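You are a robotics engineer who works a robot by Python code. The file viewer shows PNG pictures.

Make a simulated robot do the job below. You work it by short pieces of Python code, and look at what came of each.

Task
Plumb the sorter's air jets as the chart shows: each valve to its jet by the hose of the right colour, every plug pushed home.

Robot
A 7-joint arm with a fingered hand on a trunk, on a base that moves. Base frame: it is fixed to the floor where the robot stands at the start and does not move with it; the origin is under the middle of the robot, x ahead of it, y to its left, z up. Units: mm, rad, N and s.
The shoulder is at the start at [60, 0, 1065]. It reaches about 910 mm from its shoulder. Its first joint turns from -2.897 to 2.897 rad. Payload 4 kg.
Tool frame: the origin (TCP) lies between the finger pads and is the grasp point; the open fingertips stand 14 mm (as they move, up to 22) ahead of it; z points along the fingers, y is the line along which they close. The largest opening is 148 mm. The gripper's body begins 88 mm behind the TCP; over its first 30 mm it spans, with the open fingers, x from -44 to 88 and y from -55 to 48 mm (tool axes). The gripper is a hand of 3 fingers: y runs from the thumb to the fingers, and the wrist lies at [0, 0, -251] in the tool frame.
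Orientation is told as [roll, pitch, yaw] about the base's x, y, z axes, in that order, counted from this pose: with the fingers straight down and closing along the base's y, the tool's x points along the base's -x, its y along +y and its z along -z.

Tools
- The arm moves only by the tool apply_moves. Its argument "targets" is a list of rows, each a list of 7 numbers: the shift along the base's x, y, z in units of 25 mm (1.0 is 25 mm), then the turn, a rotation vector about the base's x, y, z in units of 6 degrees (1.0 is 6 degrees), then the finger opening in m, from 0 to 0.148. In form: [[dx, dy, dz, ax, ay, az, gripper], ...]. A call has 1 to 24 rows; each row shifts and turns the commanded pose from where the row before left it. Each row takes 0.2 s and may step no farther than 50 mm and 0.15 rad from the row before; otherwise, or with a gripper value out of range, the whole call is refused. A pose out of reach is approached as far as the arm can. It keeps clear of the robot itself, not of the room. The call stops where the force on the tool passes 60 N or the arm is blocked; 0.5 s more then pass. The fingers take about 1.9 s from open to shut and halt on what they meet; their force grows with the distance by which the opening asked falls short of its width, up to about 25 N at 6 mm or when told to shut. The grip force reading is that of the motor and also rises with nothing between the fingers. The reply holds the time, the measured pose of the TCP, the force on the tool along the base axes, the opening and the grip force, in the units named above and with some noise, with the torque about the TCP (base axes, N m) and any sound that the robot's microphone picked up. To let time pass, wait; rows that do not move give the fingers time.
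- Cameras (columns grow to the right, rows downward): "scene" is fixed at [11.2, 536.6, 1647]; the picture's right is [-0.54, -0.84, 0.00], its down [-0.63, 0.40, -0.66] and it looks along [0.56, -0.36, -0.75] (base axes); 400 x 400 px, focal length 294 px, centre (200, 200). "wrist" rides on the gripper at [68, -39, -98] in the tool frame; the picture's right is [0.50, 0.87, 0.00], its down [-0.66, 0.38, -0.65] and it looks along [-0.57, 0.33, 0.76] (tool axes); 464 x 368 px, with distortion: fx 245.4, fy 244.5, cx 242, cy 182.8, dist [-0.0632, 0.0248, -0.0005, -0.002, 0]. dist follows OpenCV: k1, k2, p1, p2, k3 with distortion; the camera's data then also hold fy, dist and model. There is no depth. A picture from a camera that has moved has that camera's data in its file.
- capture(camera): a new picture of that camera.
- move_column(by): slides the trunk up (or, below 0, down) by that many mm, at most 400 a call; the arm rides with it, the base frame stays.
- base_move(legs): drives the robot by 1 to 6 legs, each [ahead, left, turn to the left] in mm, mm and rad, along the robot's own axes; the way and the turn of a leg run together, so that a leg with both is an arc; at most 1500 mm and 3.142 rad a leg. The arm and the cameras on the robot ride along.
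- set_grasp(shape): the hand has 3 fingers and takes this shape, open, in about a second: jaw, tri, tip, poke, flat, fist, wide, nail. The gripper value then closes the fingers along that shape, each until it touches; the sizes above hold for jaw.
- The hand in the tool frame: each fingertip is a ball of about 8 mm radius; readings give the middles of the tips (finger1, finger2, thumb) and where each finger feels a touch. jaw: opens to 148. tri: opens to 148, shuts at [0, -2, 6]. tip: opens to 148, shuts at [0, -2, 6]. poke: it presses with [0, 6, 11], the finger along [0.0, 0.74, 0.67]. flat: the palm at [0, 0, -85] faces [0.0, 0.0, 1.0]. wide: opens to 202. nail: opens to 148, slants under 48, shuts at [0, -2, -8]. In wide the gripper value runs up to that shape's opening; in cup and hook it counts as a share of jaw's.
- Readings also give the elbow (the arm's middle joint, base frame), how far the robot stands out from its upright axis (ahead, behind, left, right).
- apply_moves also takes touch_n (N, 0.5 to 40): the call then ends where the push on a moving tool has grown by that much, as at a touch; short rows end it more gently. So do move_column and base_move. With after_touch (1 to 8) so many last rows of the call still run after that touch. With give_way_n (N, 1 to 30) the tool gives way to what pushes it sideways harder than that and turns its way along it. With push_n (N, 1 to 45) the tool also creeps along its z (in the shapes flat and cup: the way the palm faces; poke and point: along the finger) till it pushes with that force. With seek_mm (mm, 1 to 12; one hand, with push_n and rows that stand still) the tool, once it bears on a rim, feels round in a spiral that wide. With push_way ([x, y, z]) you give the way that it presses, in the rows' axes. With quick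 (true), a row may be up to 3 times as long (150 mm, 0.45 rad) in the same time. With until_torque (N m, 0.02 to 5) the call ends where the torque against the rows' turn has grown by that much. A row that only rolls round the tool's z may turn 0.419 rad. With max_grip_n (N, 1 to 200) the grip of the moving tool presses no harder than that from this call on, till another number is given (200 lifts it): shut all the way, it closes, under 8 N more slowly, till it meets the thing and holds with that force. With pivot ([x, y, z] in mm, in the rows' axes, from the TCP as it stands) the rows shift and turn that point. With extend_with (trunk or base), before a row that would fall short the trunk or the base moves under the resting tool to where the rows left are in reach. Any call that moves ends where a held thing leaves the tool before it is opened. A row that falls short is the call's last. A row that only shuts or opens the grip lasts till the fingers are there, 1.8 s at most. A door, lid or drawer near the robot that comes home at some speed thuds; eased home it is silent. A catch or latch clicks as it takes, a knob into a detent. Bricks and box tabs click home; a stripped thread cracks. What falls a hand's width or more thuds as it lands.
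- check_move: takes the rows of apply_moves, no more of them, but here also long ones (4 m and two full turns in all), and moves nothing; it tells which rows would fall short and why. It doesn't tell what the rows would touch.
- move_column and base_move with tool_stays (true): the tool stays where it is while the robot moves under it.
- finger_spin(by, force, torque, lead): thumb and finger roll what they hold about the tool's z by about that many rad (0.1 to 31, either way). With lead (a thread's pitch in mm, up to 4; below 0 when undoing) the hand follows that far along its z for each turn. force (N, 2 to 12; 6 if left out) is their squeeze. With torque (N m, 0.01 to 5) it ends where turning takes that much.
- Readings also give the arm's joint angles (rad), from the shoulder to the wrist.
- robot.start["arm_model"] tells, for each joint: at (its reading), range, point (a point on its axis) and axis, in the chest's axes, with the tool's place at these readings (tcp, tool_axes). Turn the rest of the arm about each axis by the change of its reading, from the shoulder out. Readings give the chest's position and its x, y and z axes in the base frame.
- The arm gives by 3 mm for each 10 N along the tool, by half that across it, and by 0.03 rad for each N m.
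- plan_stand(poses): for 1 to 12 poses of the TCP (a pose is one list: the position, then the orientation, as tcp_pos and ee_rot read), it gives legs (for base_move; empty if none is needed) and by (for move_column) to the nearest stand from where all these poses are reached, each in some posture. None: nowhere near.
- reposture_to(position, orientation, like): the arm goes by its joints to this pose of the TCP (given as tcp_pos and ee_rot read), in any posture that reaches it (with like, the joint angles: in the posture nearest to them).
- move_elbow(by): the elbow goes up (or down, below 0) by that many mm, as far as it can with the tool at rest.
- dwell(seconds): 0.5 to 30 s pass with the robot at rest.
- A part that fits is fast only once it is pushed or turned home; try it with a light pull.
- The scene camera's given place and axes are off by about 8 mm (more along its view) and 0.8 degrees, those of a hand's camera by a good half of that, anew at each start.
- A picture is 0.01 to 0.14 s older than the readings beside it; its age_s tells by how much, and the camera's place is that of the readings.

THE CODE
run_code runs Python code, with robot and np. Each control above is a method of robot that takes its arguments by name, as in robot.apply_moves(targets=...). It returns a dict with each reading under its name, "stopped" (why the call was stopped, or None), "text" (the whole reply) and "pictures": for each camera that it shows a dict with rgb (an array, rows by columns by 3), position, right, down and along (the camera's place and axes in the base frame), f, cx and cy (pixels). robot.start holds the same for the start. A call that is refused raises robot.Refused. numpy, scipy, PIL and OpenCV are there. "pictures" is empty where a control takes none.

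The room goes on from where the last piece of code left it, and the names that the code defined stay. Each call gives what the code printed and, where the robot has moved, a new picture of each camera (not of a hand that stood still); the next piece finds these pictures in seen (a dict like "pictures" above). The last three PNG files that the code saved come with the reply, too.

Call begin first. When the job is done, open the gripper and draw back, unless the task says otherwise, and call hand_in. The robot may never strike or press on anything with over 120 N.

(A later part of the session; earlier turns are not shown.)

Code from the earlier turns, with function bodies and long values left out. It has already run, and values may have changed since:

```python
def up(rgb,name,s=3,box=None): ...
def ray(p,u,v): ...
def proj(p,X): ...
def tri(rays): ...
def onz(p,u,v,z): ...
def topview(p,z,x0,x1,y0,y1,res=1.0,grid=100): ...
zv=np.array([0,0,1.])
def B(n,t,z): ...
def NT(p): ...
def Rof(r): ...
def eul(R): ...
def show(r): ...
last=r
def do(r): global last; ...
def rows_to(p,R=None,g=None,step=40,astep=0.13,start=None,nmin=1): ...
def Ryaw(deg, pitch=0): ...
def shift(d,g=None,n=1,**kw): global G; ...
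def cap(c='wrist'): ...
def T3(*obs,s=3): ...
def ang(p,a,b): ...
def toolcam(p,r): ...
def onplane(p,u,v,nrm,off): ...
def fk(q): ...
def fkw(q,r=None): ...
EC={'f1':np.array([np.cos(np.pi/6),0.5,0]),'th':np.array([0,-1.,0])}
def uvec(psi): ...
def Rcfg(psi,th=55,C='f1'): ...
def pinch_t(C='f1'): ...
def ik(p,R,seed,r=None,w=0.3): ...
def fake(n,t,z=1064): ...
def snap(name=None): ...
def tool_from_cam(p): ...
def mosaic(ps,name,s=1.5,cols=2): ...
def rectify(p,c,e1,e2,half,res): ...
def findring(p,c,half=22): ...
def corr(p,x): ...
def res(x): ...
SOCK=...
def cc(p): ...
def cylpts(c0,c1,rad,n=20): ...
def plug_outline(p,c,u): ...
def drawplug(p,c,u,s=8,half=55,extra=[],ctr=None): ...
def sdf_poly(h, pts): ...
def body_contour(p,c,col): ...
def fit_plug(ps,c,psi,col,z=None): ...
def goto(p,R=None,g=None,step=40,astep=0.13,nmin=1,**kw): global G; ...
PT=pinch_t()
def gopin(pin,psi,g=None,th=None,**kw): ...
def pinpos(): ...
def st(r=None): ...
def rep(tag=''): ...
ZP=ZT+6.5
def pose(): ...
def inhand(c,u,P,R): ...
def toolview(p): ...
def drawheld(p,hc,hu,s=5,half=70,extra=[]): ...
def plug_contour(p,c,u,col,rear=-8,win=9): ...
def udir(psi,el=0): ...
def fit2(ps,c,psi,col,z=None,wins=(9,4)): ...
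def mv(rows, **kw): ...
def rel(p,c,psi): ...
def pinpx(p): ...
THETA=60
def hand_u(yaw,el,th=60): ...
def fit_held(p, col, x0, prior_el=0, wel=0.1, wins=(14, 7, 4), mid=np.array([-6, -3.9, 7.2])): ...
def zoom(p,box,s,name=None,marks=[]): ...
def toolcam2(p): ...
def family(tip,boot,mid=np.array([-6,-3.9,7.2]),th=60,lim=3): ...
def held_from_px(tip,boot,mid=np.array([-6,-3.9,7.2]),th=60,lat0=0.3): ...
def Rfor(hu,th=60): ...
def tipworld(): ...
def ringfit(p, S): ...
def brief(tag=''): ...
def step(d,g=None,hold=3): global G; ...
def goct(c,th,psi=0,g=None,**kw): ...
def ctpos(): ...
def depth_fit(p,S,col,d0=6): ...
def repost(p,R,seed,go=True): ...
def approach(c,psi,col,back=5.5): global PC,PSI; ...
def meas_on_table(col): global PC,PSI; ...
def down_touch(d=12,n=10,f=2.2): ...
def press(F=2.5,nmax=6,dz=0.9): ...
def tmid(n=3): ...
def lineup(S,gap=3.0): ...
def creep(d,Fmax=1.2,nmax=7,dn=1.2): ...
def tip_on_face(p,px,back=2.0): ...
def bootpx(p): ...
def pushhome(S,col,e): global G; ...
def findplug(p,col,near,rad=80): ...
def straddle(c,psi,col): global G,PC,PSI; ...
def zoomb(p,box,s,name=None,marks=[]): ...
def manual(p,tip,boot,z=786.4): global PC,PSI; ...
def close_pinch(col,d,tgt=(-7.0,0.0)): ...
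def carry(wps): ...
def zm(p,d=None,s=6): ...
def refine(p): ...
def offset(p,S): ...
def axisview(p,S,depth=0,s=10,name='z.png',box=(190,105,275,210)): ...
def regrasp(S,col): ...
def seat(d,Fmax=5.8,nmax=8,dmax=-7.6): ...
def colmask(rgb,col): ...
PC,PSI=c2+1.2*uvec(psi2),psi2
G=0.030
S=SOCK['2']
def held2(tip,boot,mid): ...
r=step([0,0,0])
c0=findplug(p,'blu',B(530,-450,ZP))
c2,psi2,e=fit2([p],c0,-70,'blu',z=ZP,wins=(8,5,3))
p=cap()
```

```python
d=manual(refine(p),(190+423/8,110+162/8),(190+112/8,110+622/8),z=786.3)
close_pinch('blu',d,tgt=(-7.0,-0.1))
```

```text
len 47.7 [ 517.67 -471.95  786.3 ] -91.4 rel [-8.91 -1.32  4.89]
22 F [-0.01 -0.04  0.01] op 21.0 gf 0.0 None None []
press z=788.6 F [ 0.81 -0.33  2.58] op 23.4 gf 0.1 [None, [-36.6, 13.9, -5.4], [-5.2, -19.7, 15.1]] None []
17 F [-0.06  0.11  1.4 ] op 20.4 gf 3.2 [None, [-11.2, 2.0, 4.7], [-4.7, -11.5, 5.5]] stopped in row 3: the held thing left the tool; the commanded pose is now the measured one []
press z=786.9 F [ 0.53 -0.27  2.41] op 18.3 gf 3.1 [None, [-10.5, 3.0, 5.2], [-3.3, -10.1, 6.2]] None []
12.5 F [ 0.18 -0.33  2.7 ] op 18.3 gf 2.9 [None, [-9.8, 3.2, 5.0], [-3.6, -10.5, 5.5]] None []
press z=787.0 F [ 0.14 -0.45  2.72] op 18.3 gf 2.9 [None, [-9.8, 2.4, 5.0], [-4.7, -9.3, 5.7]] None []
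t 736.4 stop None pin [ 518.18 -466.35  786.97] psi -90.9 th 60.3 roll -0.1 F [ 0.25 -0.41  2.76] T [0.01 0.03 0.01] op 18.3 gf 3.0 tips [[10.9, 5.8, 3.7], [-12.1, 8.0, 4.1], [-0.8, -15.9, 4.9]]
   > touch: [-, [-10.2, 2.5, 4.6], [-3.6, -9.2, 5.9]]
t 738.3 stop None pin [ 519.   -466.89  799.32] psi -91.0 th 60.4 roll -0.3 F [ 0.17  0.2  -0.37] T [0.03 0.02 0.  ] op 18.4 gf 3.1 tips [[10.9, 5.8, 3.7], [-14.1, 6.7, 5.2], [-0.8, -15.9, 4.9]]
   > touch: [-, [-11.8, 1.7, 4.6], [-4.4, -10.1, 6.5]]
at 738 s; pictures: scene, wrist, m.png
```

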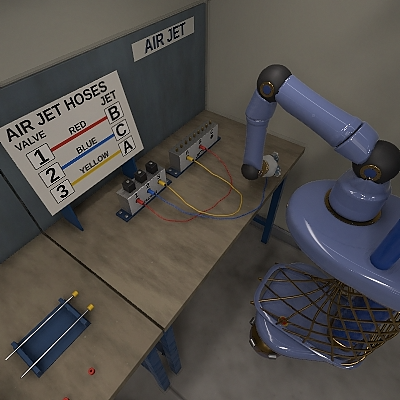

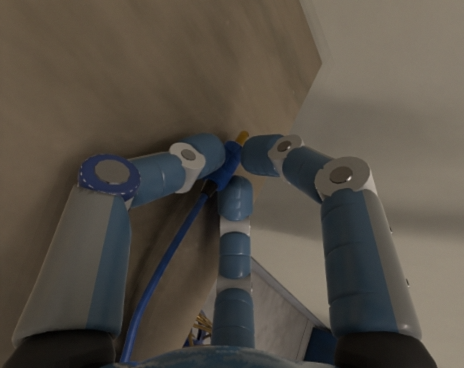

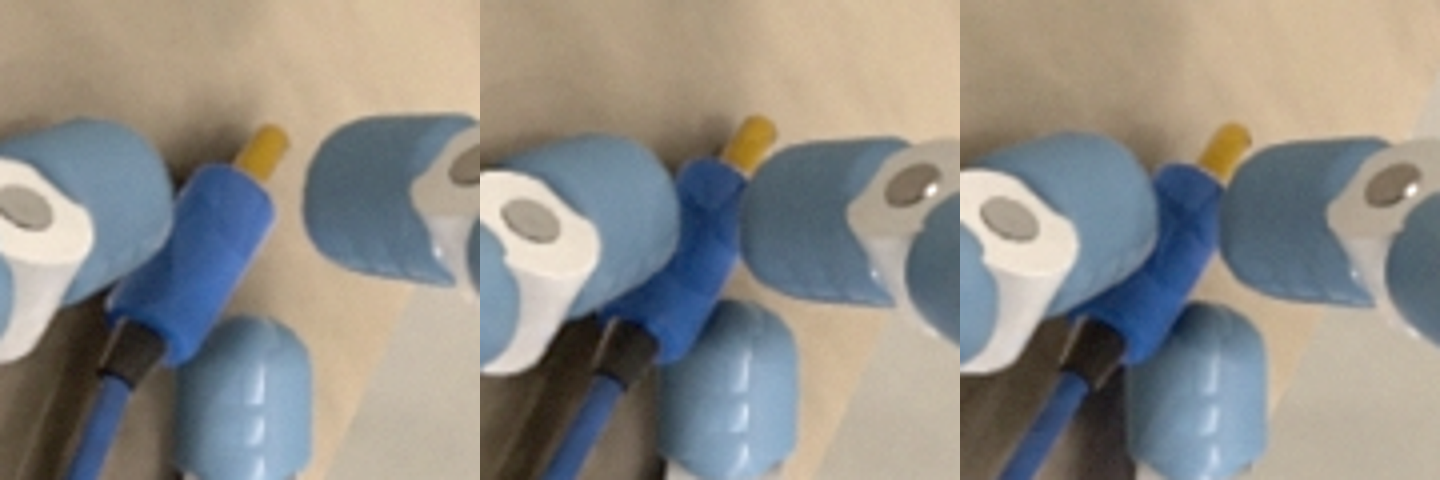

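```python
SOCK['C']=B(823.5,-434.2,841.3);S=SOCK['C']
ok=carry([(540,-460,860,-80),(620,-435,925,-45),(710,-430,930,-10),(750,-434,890,0),(767,-434,844,0)])
if ok: mid=tmid()
p=snap();st();print(mid,last['joint angles'])
zoomb(p,(190,95,275,210),10,'z.png');
up(cap('scene')['rgb'],'s.png',4,(90,110,320,320))
```

```text
(540, -460, 860, -80) F [-0.6   0.12 -0.7 ] op 17.5 gf 3.3 [None, [-11.2, 2.7, 5.4], [-4.9, -10.1, 5.7]] None []
(620, -435, 925, -45) F [ 0.44  1.44 -0.1 ] op 17.5 gf 2.8 [None, [-10.8, 1.8, 6.8], [-3.8, -9.7, 6.3]] None []
(710, -430, 930, -10) F [ 0.52 -0.31 -0.3 ] op 17.5 gf 2.7 [None, [-10.4, 2.1, 5.3], [-4.5, -10.2, 7.2]] None []
(750, -434, 890, 0) F [ 0.14 -0.48 -0.1 ] op 17.5 gf 3.3 [None, [-10.7, 0.7, 5.8], [-5.1, -11.1, 6.7]] None []
(767, -434, 844, 0) F [ 0.75  1.11 -0.4 ] op 17.5 gf 2.9 [None, [-11.9, 1.1, 6.1], [-5.1, -11.1, 5.9]] None []
t 748.6 stop None pin [ 766.81 -434.79  844.79] psi -0.2 th 60.1 roll -0.2 F [-0.14 -0.17 -0.05] T [ 0.01 -0.    0.02] op 17.5 gf 3.2 tips [[9.9, 6.0, 3.5], [-12.8, 7.6, 5.7], [-0.8, -15.9, 4.9]]
   > touch: [-, [-11.1, 1.6, 5.9], [-5.1, -9.6, 5.5]]
[-7.9  -4.5   6.22] [0.438, 1.007, -0.035, 1.916, -0.546, -0.869, 1.211]
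at 749 s; pictures: scene, wrist, z.png, s.png
```

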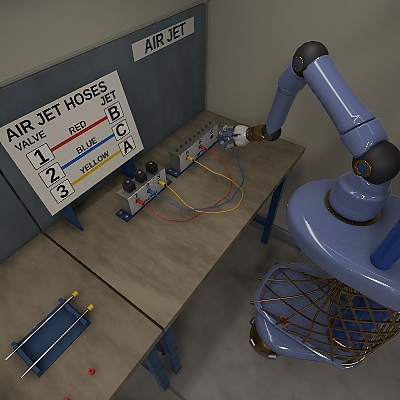

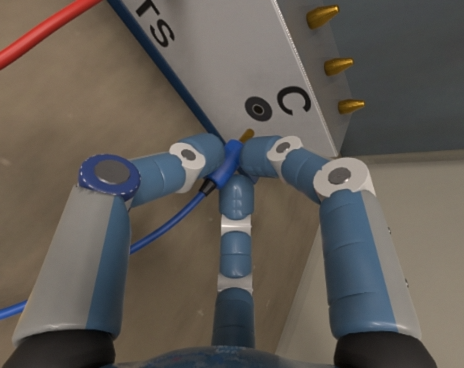

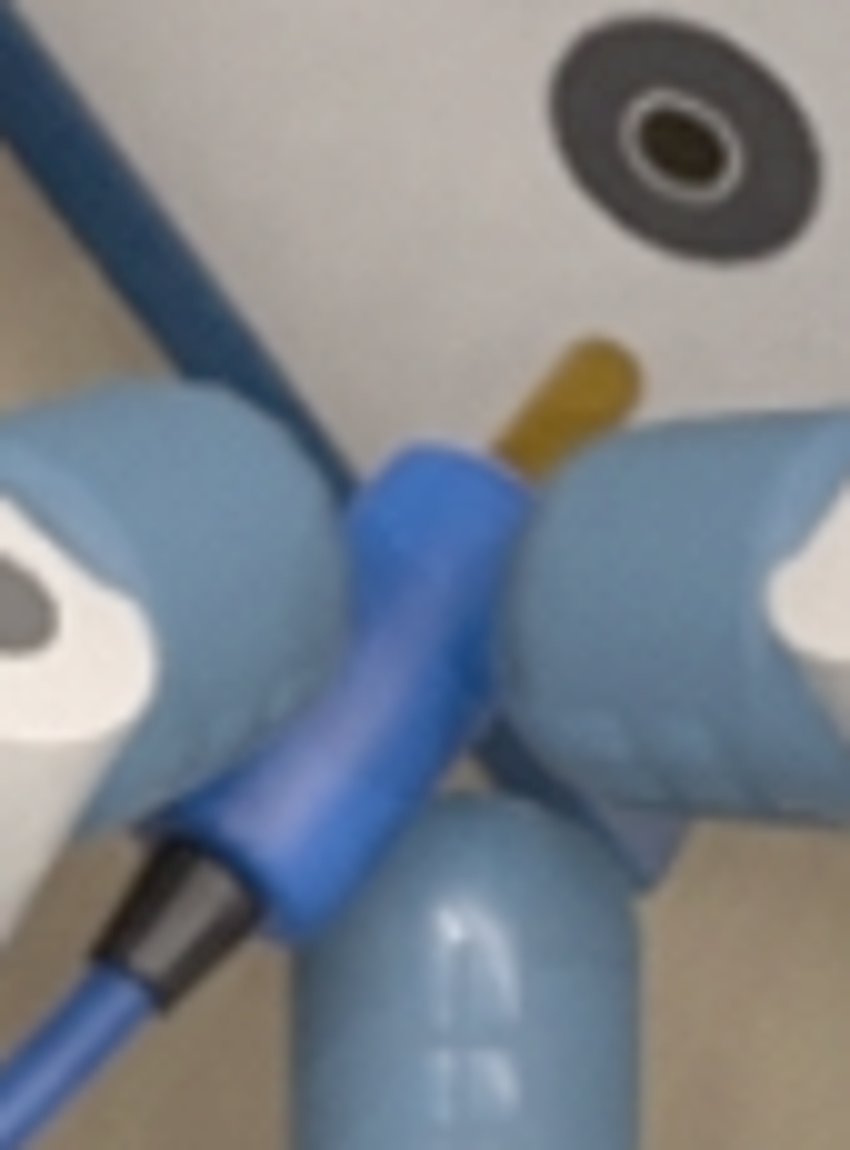

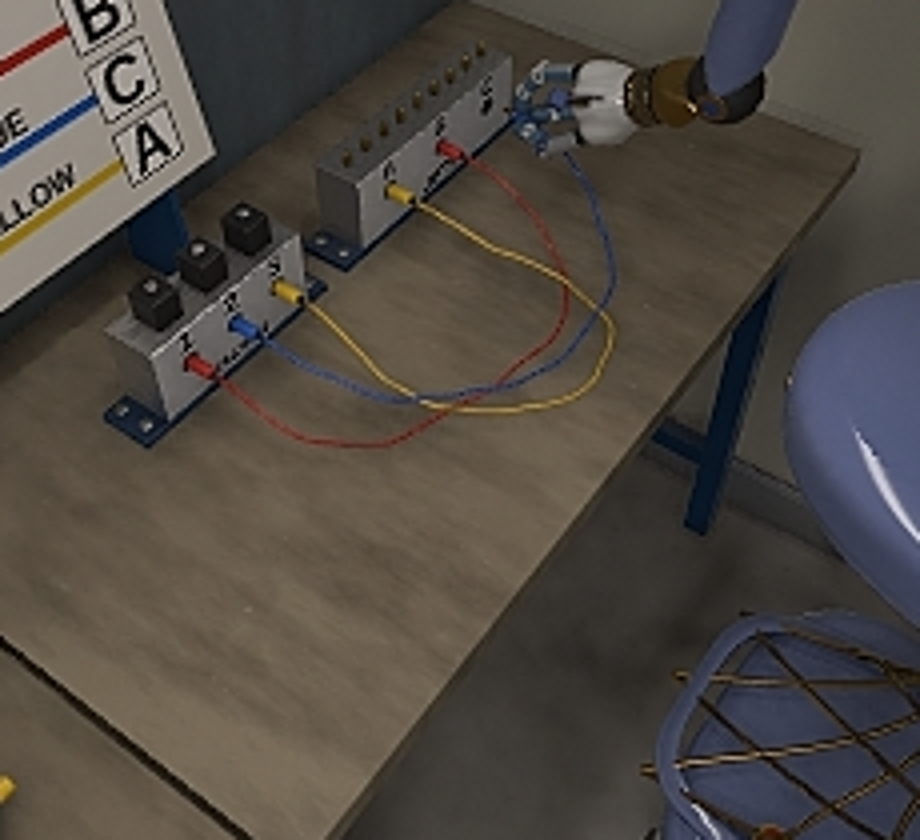

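```python
ht,hu=held2((250.0,133.0),(202.7,193.4),mid)
p,d=lineup(S)
```

```text
held: yaw 0.4 el 8.7 from rear 8.0 lat 0.4 up -1.4
 F [ 0.4  -0.18 -0.3 ] op 17.6 gf 3.4 [None, [-10.3, 1.9, 5.9], [-4.8, -10.1, 6.1]] None []
   ring (array([ 823.5 , -434.07,  840.37]), 82) tip->hole (gap,t,z) [6.2  0.61 0.41]
   ring (array([ 823.5 , -434.3 ,  840.71]), 61) tip->hole (gap,t,z) [ 3.69 -0.78 -0.32]
[249.02 134.9   75.  ]
at 751 s; pictures: scene, wrist, z.png
```

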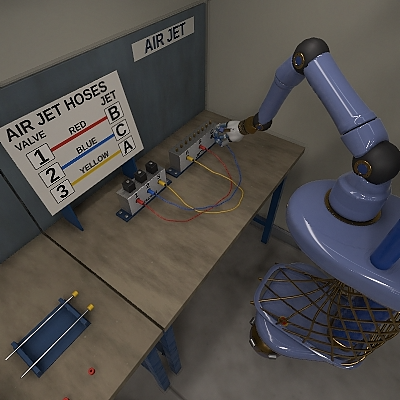

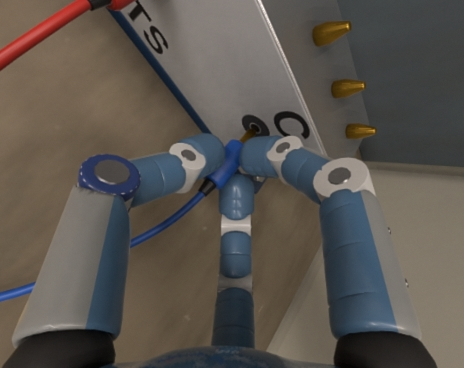

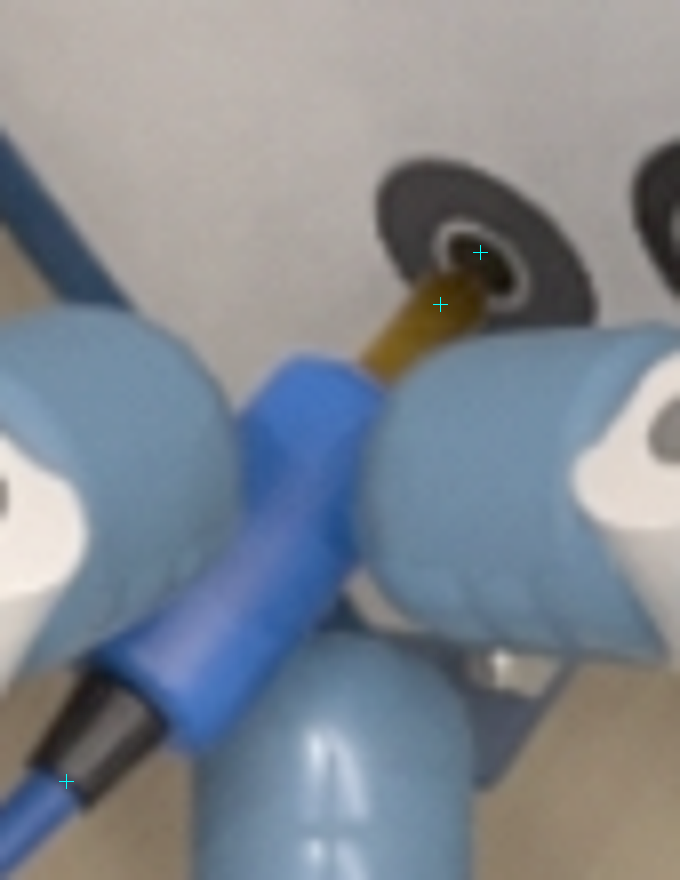

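```python
ht,hu=held2((251.2,133.1),(202.1,192.9),mid)
p,d=lineup(S)
r=step(B(d[0]-2.0,d[1],d[2]),hold=2);d=offset(cap(),S)
p,d=creep(d,Fmax=1.1,dn=1.0,nmax=8)
axisview(p,S,2.5,s=8);
```

```text
held: yaw 0.0 el 10.3 from rear 7.8 lat 0.5 up -1.5
 F [ 0.37 -0.1  -0.13] op 17.6 gf 2.8 [None, [-10.9, 2.0, 6.6], [-4.3, -10.6, 5.7]] None []
   ring (array([ 823.5 , -434.46,  839.19]), 83) tip->hole (gap,t,z) [ 7.48 -0.79 -0.08]
   ring (array([ 823.5 , -433.87,  840.26]), 56) tip->hole (gap,t,z) [2.56 0.21 0.75]
[249.58 134.62  77.  ]
   ring (array([ 823.5 , -433.94,  840.36]), 56) tip->hole (gap,t,z) [ 1.66 -0.46  0.14]
0 F [ 0.04 -0.   -0.25] op 17.6 gf 2.9 [None, [-11.2, 2.4, 6.8], [-4.3, -9.9, 6.4]] None []
   ring (array([ 823.5 , -434.23,  840.13]), 52) tip->hole (gap,t,z) [ 1.04 -1.3   0.38]
1 F [-0.06 -0.33  0.37] op 17.6 gf 2.7 [None, [-10.6, 2.1, 6.9], [-3.7, -9.7, 6.1]] None []
   ring (array([ 823.5 , -434.07,  840.41]), 55) tip->hole (gap,t,z) [-0.74  0.68  0.33]
2 F [-0.05  0.13  0.14] op 17.6 gf 2.8 [None, [-10.8, 1.1, 6.9], [-5.1, -10.0, 6.1]] None []
   ring (array([ 823.5 , -434.1 ,  840.36]), 56) tip->hole (gap,t,z) [-0.72  0.71  0.22]
3 F [ 0.04  0.01 -0.16] op 17.6 gf 3.0 [None, [-10.7, 1.3, 6.8], [-4.9, -10.3, 6.5]] None []
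   ring (array([ 823.5 , -434.73,  840.11]), 51) tip->hole (gap,t,z) [-1.89 -0.27  0.51]
4 F [-0.25  0.08 -0.15] op 17.6 gf 3.5 [None, [-11.3, 0.4, 6.6], [-5.4, -10.1, 6.8]] None []
   ring (array([ 823.5 , -434.28,  840.16]), 50) tip->hole (gap,t,z) [-2.48 -0.46  0.88]
5 F [-0.58  0.11 -0.29] op 17.6 gf 3.5 [None, [-11.1, 0.4, 7.4], [-4.9, -9.3, 7.0]] None []
   ring (array([ 823.5 , -434.95,  839.33]), 49) tip->hole (gap,t,z) [-2.63 -1.29 -0.49]
6 F [-0.63  0.62 -0.29] op 16.6 gf 3.0 [None, [-10.2, 0.6, 6.9], [-4.4, -9.9, 6.6]] None []
   ring (array([ 823.5 , -433.51,  840.49]), 49) tip->hole (gap,t,z) [-4.54  0.56  0.61]
7 F [-0.69  0.31 -0.18] op 17.1 gf 2.6 [None, [-10.2, 0.0, 5.8], [-4.9, -10.5, 7.3]] None []
   ring (array([ 823.5 , -434.08,  841.31]), 47) tip->hole (gap,t,z) [-5.46  0.18  0.17]
at 761 s; pictures: scene, wrist, m.png, z.png
```

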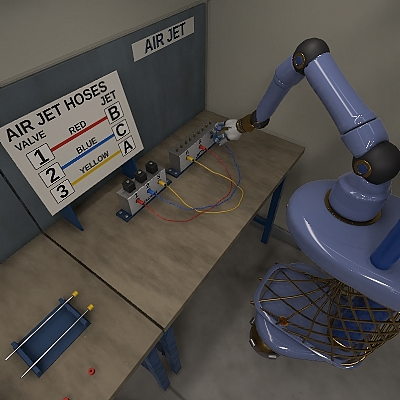

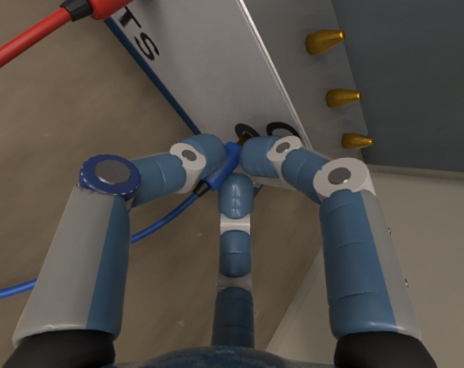

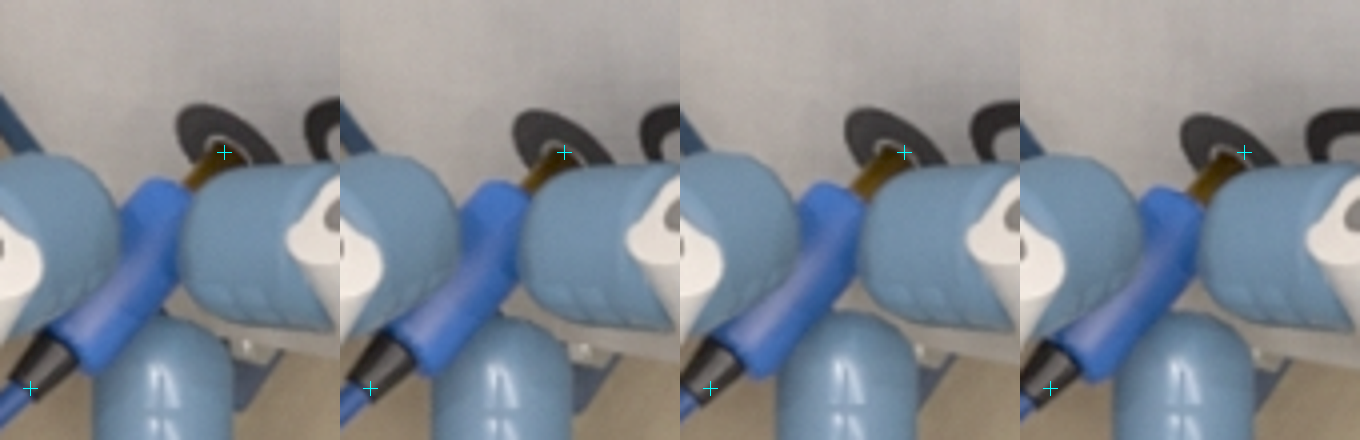

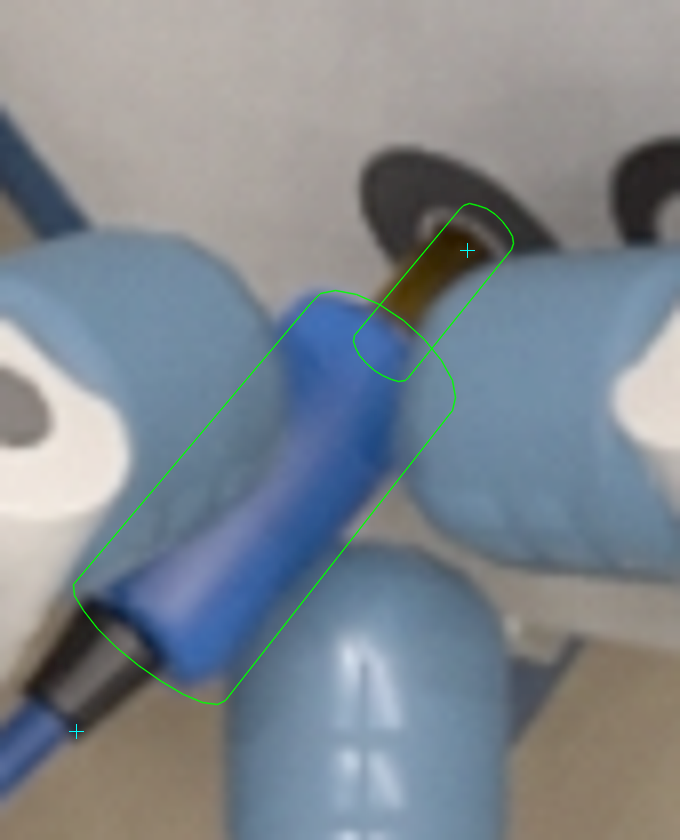

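```python
p=cap('wrist')
from PIL import Image
Image.fromarray(p['rgb']).resize((1392,1104),Image.LANCZOS).save('w.png')
```

```text
at 761 s; pictures: w.png
```

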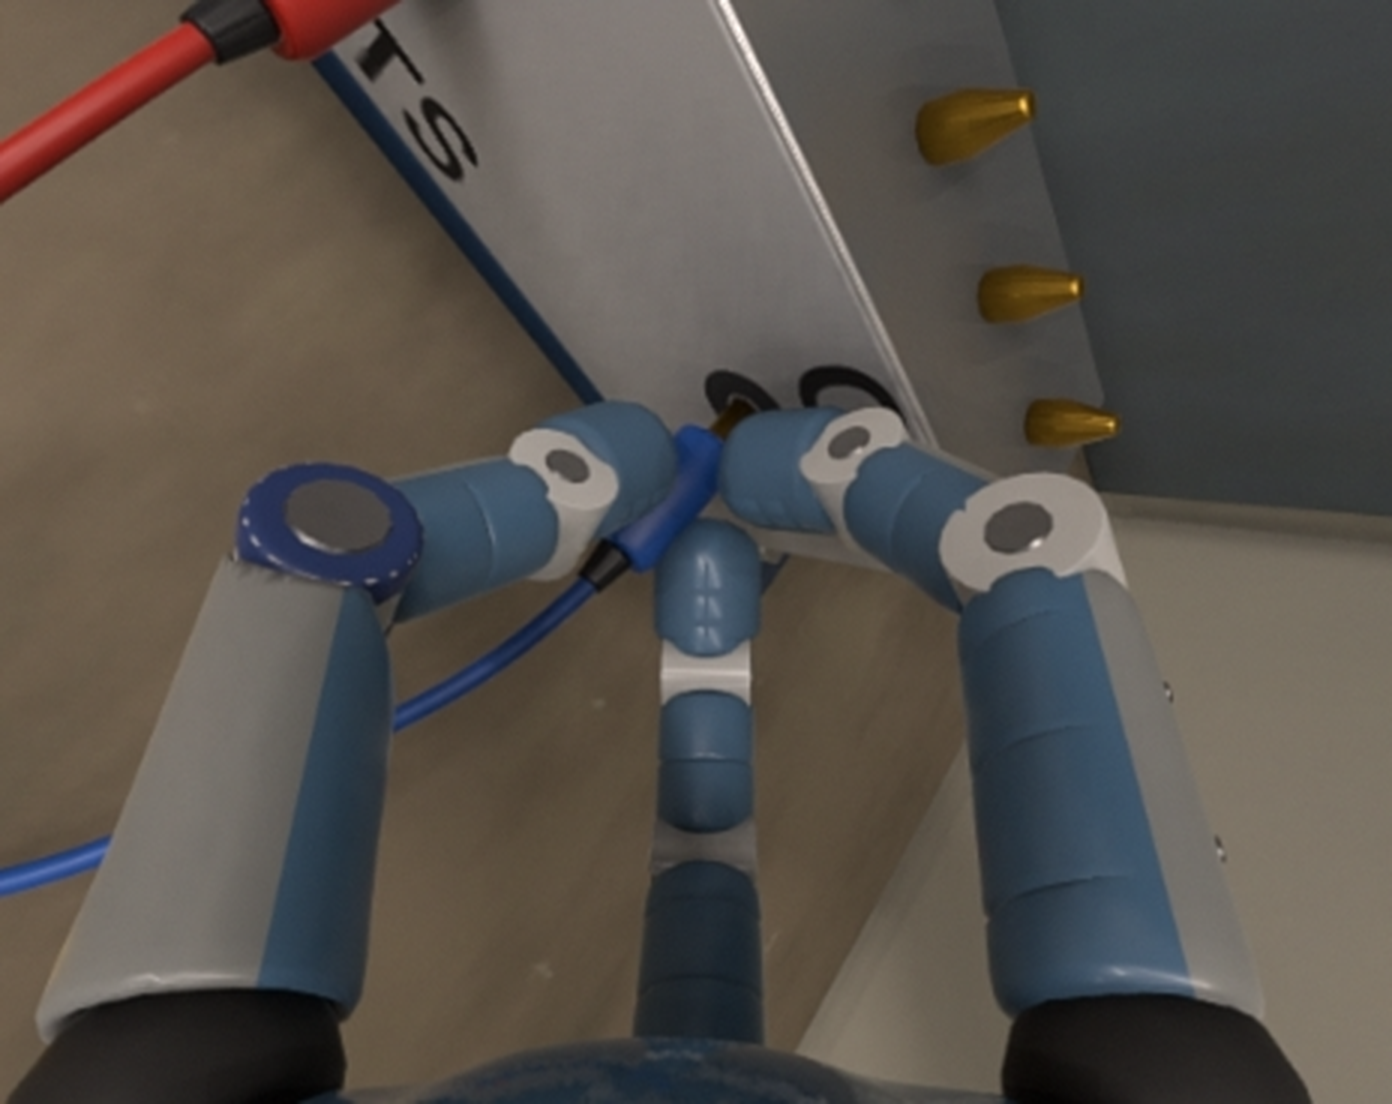

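```python
print(PT,EC,ht,hu,G,THETA)
p=snap();st()
a=axisview(p,S,2.0,s=10,name='z.png',box=(180,105,275,210))
```

```text
[-7.14 -4.12  6.  ] {'f1': array([0.87, 0.5 , 0.  ]), 'th': array([ 0., -1.,  0.])} [ 8.4   5.19 32.64] [0.56 0.32 0.76] 0.0125 60
t 761.9 stop None pin [ 794.63 -433.8   844.44] psi -0.3 th 49.8 roll 0.2 F [-1.06 -0.12 -0.46] T [-0.02  0.02  0.06] op 17.1 gf 3.2 tips [[9.9, 6.0, 3.5], [-12.3, 6.8, 3.1], [-0.2, -13.7, 5.3]]
   > touch: [-, [-9.8, -0.1, 6.3], [-4.8, -10.0, 6.9]]
at 762 s; pictures: scene, wrist, z.png
```

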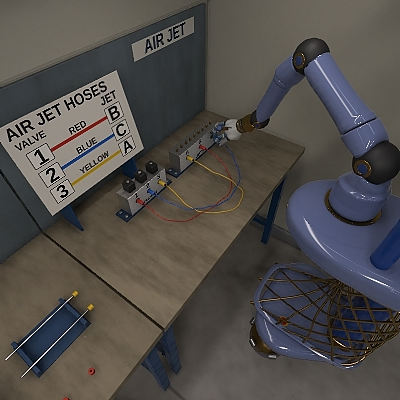

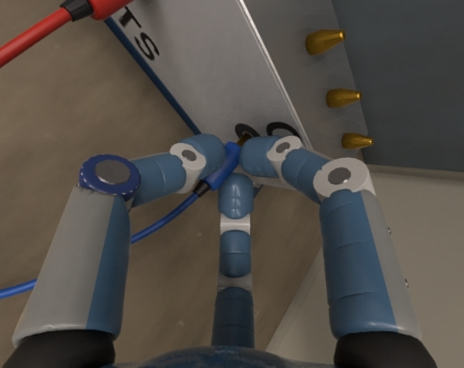

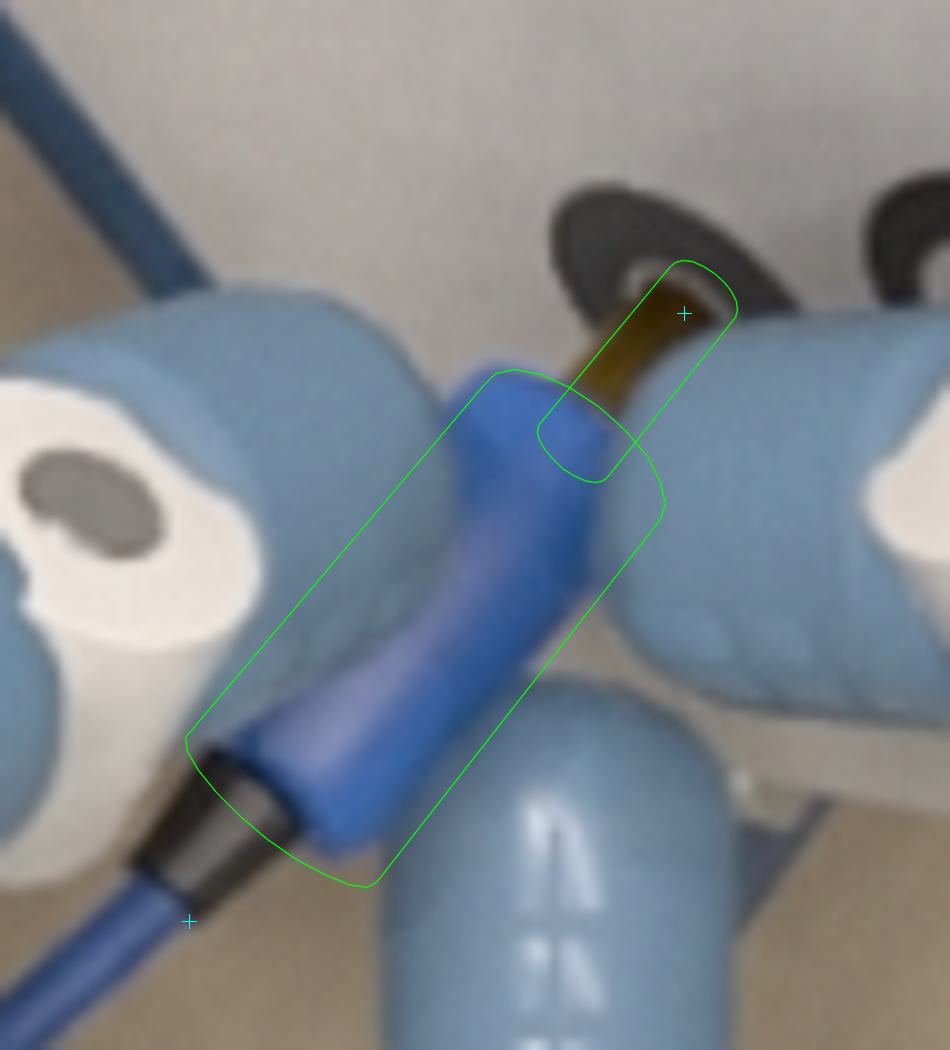

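```python
rows=[list(B(-2,0,0)/25)+[0,0,0,G]]*2+[list(B(-3,0,-4)/25)+[0,0,0,G]]+[list(B(-5,0,-8.4)/25)+[0,0,0,G]]*5+[[0,0,0,0,0,0,G]]*2
r=do(robot.apply_moves(targets=rows));st()
p=cap();zoomb(p,(150,90,310,250),6,'z.png')
```

```text
t 764.0 stop None pin [ 763.01 -432.07  797.62] psi -0.4 th 49.8 roll 0.2 F [ 0.02  0.   -0.27] T [ 0.01  0.04 -0.01] op 17.1 gf 3.3 tips [[9.9, 6.0, 3.5], [-12.3, 6.8, 3.1], [-0.2, -13.7, 5.3]]
   > touch: [-, [-9.6, -0.3, 7.7], [-5.4, -9.8, 6.4]]
at 764 s; pictures: scene, wrist, z.png
```

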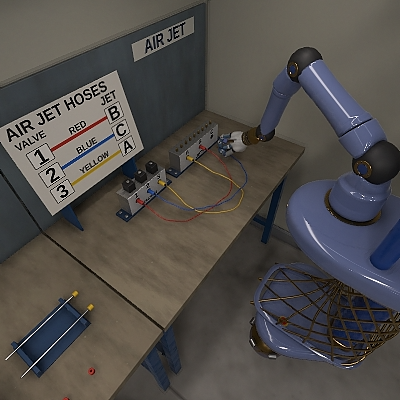

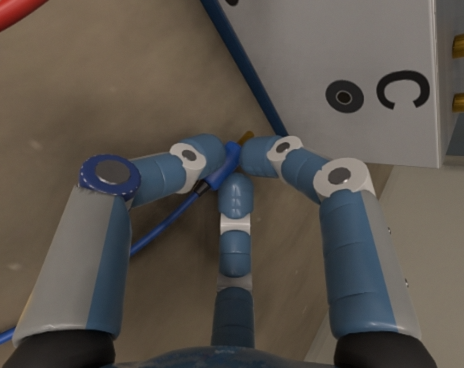

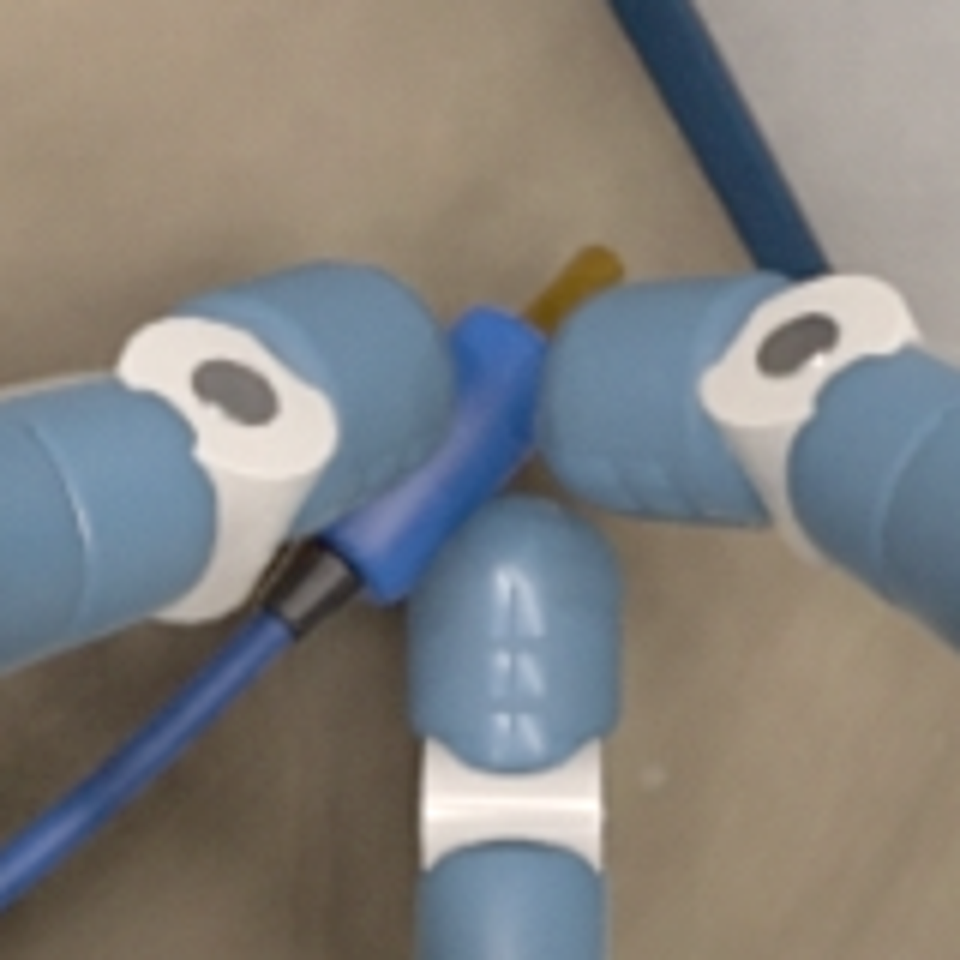

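```python
r=down_touch(11,10);st()
ims=[zoomb(cap(),(176,100,296,220),4)]
r=step([0,0,0],g=0.022,hold=4);brief('22')
r=step([0,0,0.5],g=0.030,hold=4);brief('30');p=snap();st()
ims.append(zoomb(p,(176,100,296,220),4));mosaic(ims,'m.png',1)
```

```text
t 767.2 stop None pin [ 762.33 -433.62  790.95] psi -0.4 th 49.8 roll 0.1 F [ 0.29 -0.42  1.95] T [-0.02  0.01  0.01] op 17.1 gf 3.2 tips [[9.9, 6.0, 3.5], [-11.9, 6.9, 5.5], [-0.2, -13.7, 5.3]]
   > touch: [-, [-10.3, 0.6, 6.6], [-5.6, -9.4, 6.3]]
22 F [0.12 0.01 0.58] op 21.1 gf 0.0 None None []
30 F [ 0.1  -1.09  2.54] op 29.8 gf 0.0 [None, None, [-5.7, -22.9, 15.6]] None []
t 770.7 stop None pin [ 762.83 -432.94  791.26] psi -0.3 th 49.9 roll 0.1 F [ 0.18 -1.49  3.68] T [ 0.01  0.03 -0.01] op 29.7 gf 0.1 tips [[19.4, 10.7, 6.4], [-20.3, 12.0, 6.3], [0.3, -22.2, 5.6]]
   > touch: [-, -, [-4.6, -23.8, 14.9]]
at 771 s; pictures: scene, wrist, m.png
```

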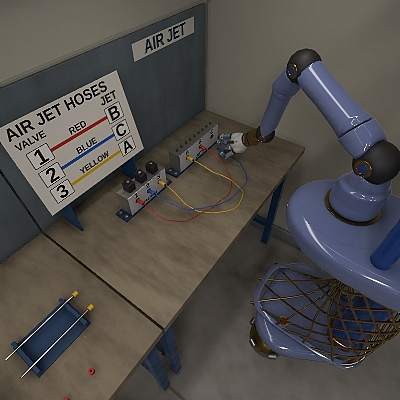

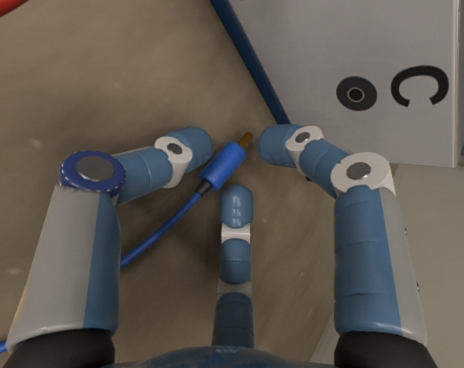

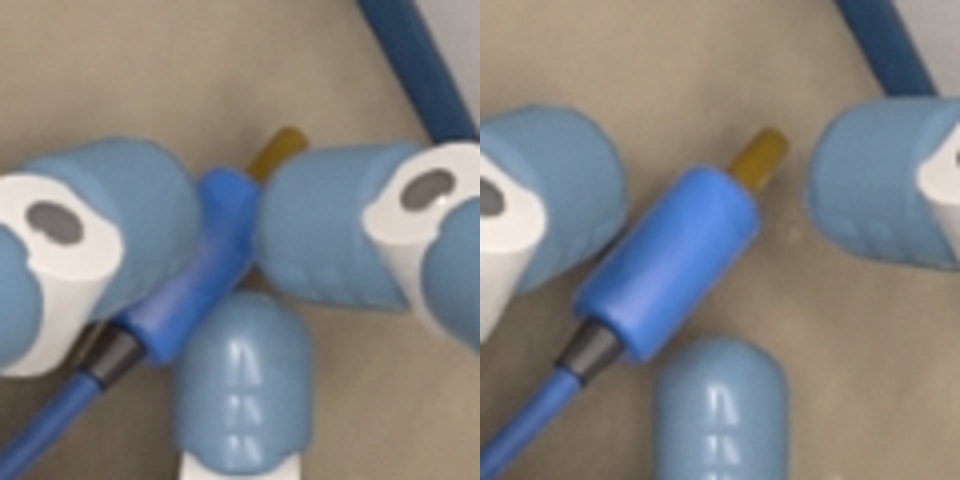

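```python
d=manual(refine(p),(249.8,134),(198.5,193.8))
r=step([0,0,6],hold=1)
r=gopin(PC-7*uvec(PSI)+12*zv,PSI,step=8,astep=0.06);r=step([0,0,0],hold=2);p=snap();st()
c3,psi3,e=fit2([p],PC,PSI,'blu',z=ZP,wins=(6,4));print('fit',NT(c3),psi3,e,'rel',rel(p,c3,psi3))
PC=(PC+c3)/2;PSI=(PSI+psi3)/2
e_=PC-7*uvec(PSI)-pinpos();r=shift([e_[0],e_[1],-3],n=2)
r=down_touch(9,8);st()
p,d=meas_on_table('blu')
im=zoomb(p,(176,100,296,220),8,'z.png')
```

```text
len 49.5 [ 768.17 -433.24  786.4 ] -1.6 rel [-5.35  0.15  4.86]
t 773.6 stop None pin [ 762.16 -434.14  799.54] psi -1.1 th 59.6 roll -0.1 F [-0.4  -0.01 -0.48] T [0.03 0.02 0.03] op 29.6 gf 0.1 tips [[19.4, 10.7, 6.4], [-20.3, 12.0, 6.3], [0.4, -23.9, 6.1]]
fit [ 768.02 -434.48  786.5 ] -2.095925942022271 1.0084178778223294 rel [-4.78  0.65 14.17]
t 779.0 stop None pin [ 759.69 -435.21  790.27] psi -1.1 th 59.6 roll -0.1 F [-0.45  0.09  1.87] T [ 0.   -0.02 -0.02] op 31.1 gf 0.2 tips [[19.4, 10.7, 6.4], [-20.3, 12.0, 6.3], [-0.2, -22.1, 6.4]]
   > touch: [-, -, [-5.2, -25.0, 15.4]]
table 778.9 fit [ 766.65 -434.47  785.39] -2.8 0.98 rel [-5.58 -1.98  5.04]
at 780 s; pictures: scene, wrist, z.png
```

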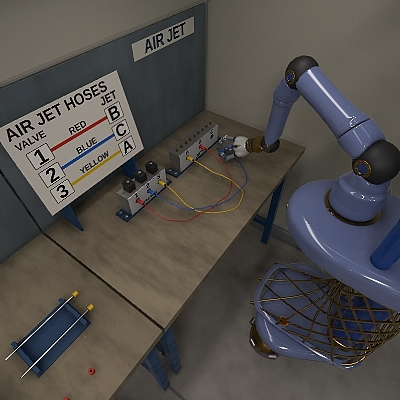

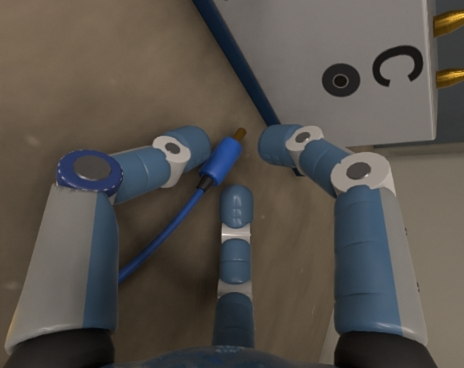

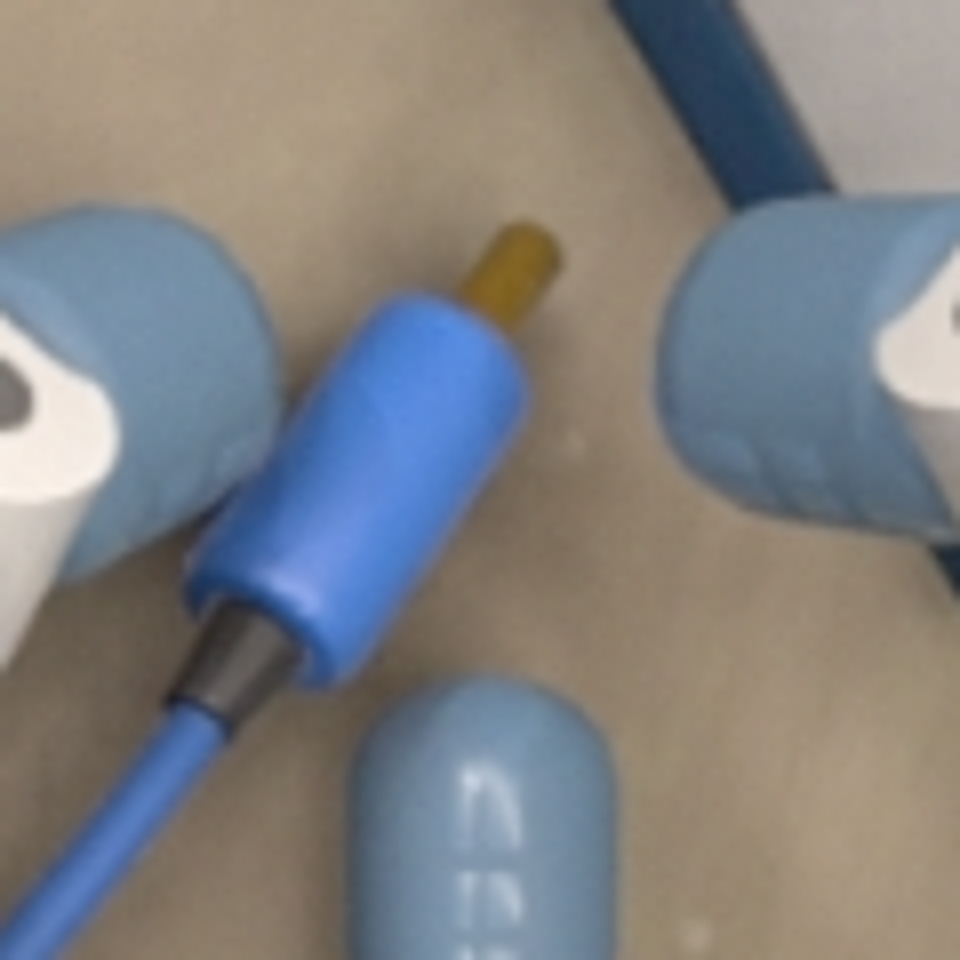

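```python
d0=d.copy()
d=manual(refine(p),(242.6,130.6),(201,189.4))
dm=(d+d0)/2;print(dm)
r=do(robot.apply_moves(targets=[[0,0,0,0,0,0,G]]*2,max_grip_n=3))
close_pinch('blu',dm)
print(tmid())
p=snap();im=zoomb(p,(176,100,296,220),8,'z.png')
```

```text
len 48.5 [ 766.66 -432.89  786.4 ] -2.4 rel [-6.83 -2.68  3.85]
[-6.2  -2.33  4.44]
22 F [-0.08 -0.04  0.1 ] op 24.4 gf 3.2 None None []
press z=787.8 F [-0.05 -0.19  0.51] op 24.4 gf 2.6 [None, [-35.7, 14.1, -5.8], None] None []
17 F [0.   0.01 0.39] op 24.4 gf 3.7 [None, [-36.5, 14.0, -4.8], None] None []
press z=787.2 F [-0.33 -0.36  2.21] op 24.4 gf 3.1 [None, [-34.5, 13.3, -5.0], [-5.1, -16.0, 12.5]] None []
12.5 F [-0.37 -0.02  2.2 ] op 24.4 gf 3.2 [None, [-35.3, 13.6, -5.2], [-4.4, -15.3, 12.8]] None []
press z=786.9 F [0.13 0.48 3.92] op 24.3 gf 3.3 [None, [-35.3, 14.2, -4.8], [-4.9, -17.0, 13.4]] None []
t 795.9 stop None pin [ 759.19 -431.59  786.94] psi -2.6 th 60.2 roll -0.0 F [ 0.28 -0.45  3.96] T [-0.07 -0.01 -0.01] op 24.3 gf 3.1 tips [[13.2, 7.5, 3.6], [-13.1, 9.8, 3.3], [-0.4, -15.7, 3.6]]
   > touch: [-, [-34.8, 13.9, -4.2], [-5.2, -16.4, 12.0]]
t 798.5 stop None pin [ 759.26 -432.78  796.83] psi -2.6 th 60.1 roll -0.1 F [ 0.1  -0.31 -0.08] T [-0.02  0.03  0.  ] op 15.3 gf 2.8 tips [[9.0, 5.8, 4.1], [-12.9, 8.4, 5.3], [0.0, -14.1, 5.1]]
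   > touch: [-, [-11.0, 2.2, 6.1], [-3.5, -9.3, 6.0]]
[-7.38 -3.82  6.23]
at 801 s; pictures: scene, wrist, m.png, z.png
```

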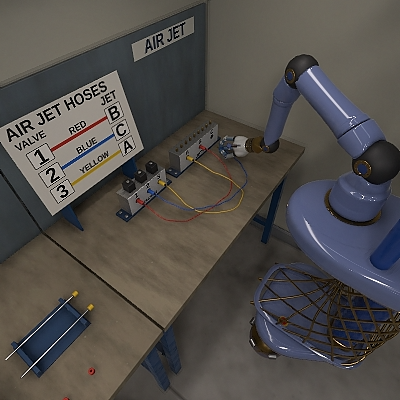

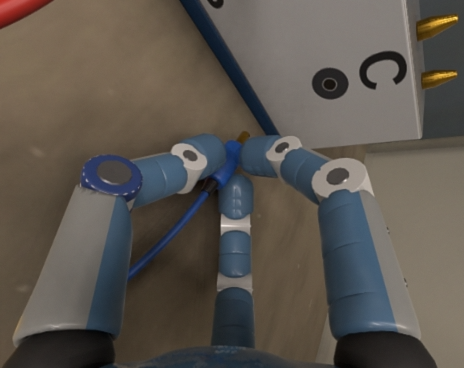

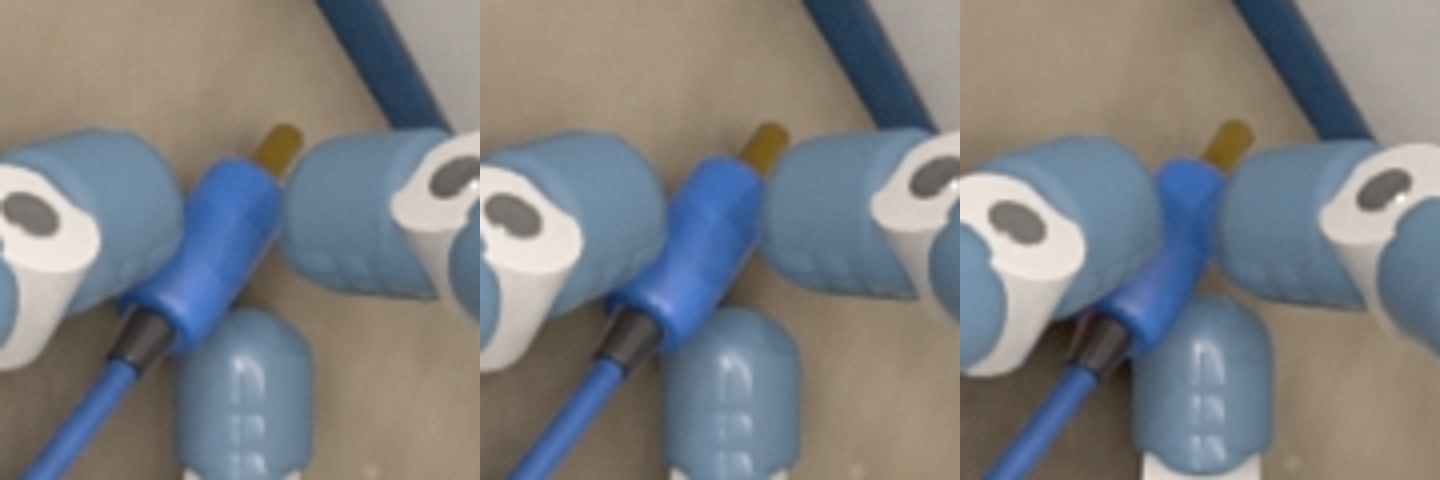

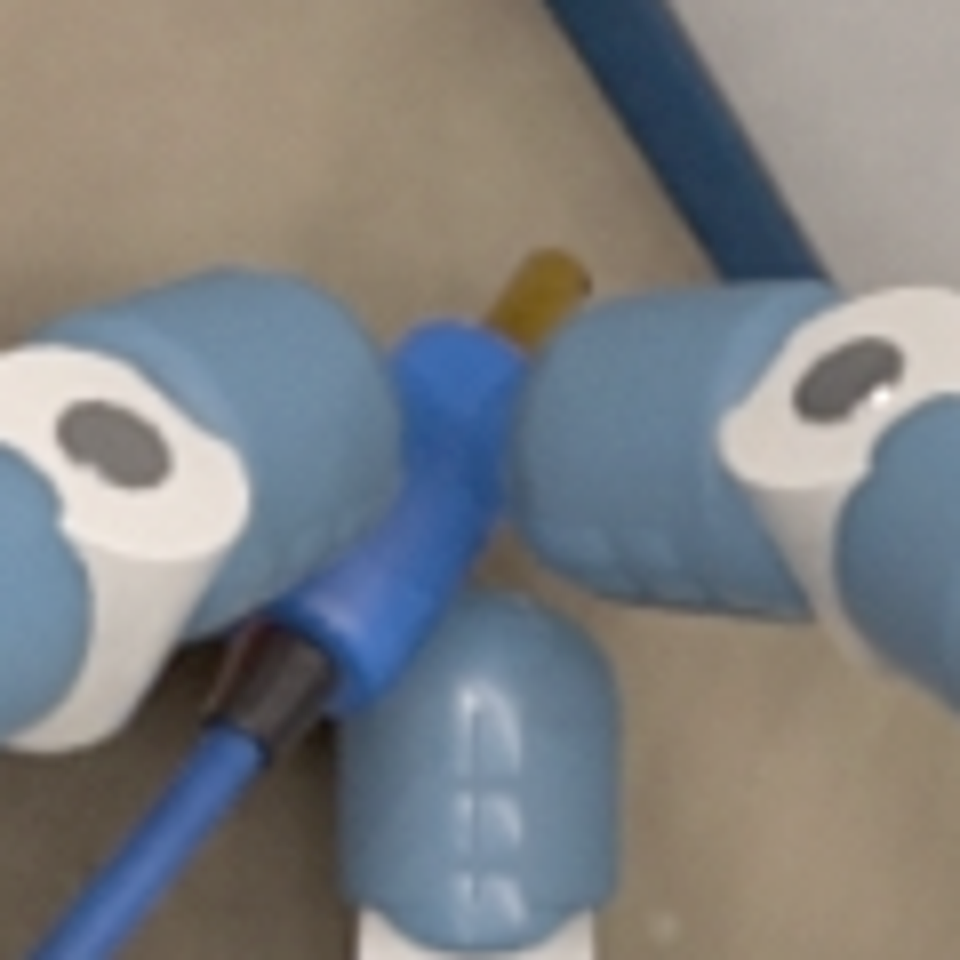

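```python
mid=tmid(2);mid=(mid+np.array([-7.38,-3.82,6.23]))/2
ht,hu=held2((246,134),(205.4,192.8),mid);print(ht,hu)
S=SOCK['C']
ok=carry([(765,-434,842,0)])
if ok:
    p,d=lineup(S);st()
    im=zoomb(p,(176,100,296,220),8,'z2.png')
```

```text
held: yaw -0.9 el 1.0 from rear 7.8 lat 0.7 up -2.0
[ 4.72  3.74 35.82] [0.44 0.27 0.86]
(765, -434, 842, 0) F [ 1.31 -0.5  -1.1 ] op 15.9 gf 2.7 [None, [-10.9, 2.0, 5.1], [-3.9, -9.4, 6.5]] None []
 F [0.01 0.24 0.12] op 15.9 gf 3.4 [None, [-11.0, 2.6, 6.2], [-4.0, -9.4, 6.5]] None []
   ring (array([ 823.5 , -434.54,  841.08]), 83) tip->hole (gap,t,z) [7.11 0.26 0.02]
   ring (array([ 823.5 , -433.44,  840.94]), 63) tip->hole (gap,t,z) [ 3.01  0.37 -0.2 ]
[244.75 136.52  59.  ]
t 804.9 stop None pin [ 785.29 -433.51  844.23] psi 1.1 th 59.1 roll -0.1 F [0.04 0.3  0.05] T [-0.01  0.03 -0.01] op 15.9 gf 3.1 tips [[9.0, 5.8, 4.1], [-13.0, 7.2, 5.0], [0.0, -14.1, 5.1]]
   > touch: [-, [-11.1, 2.2, 6.0], [-4.0, -10.1, 6.1]]
at 805 s; pictures: scene, wrist, z.png, z2.png
```

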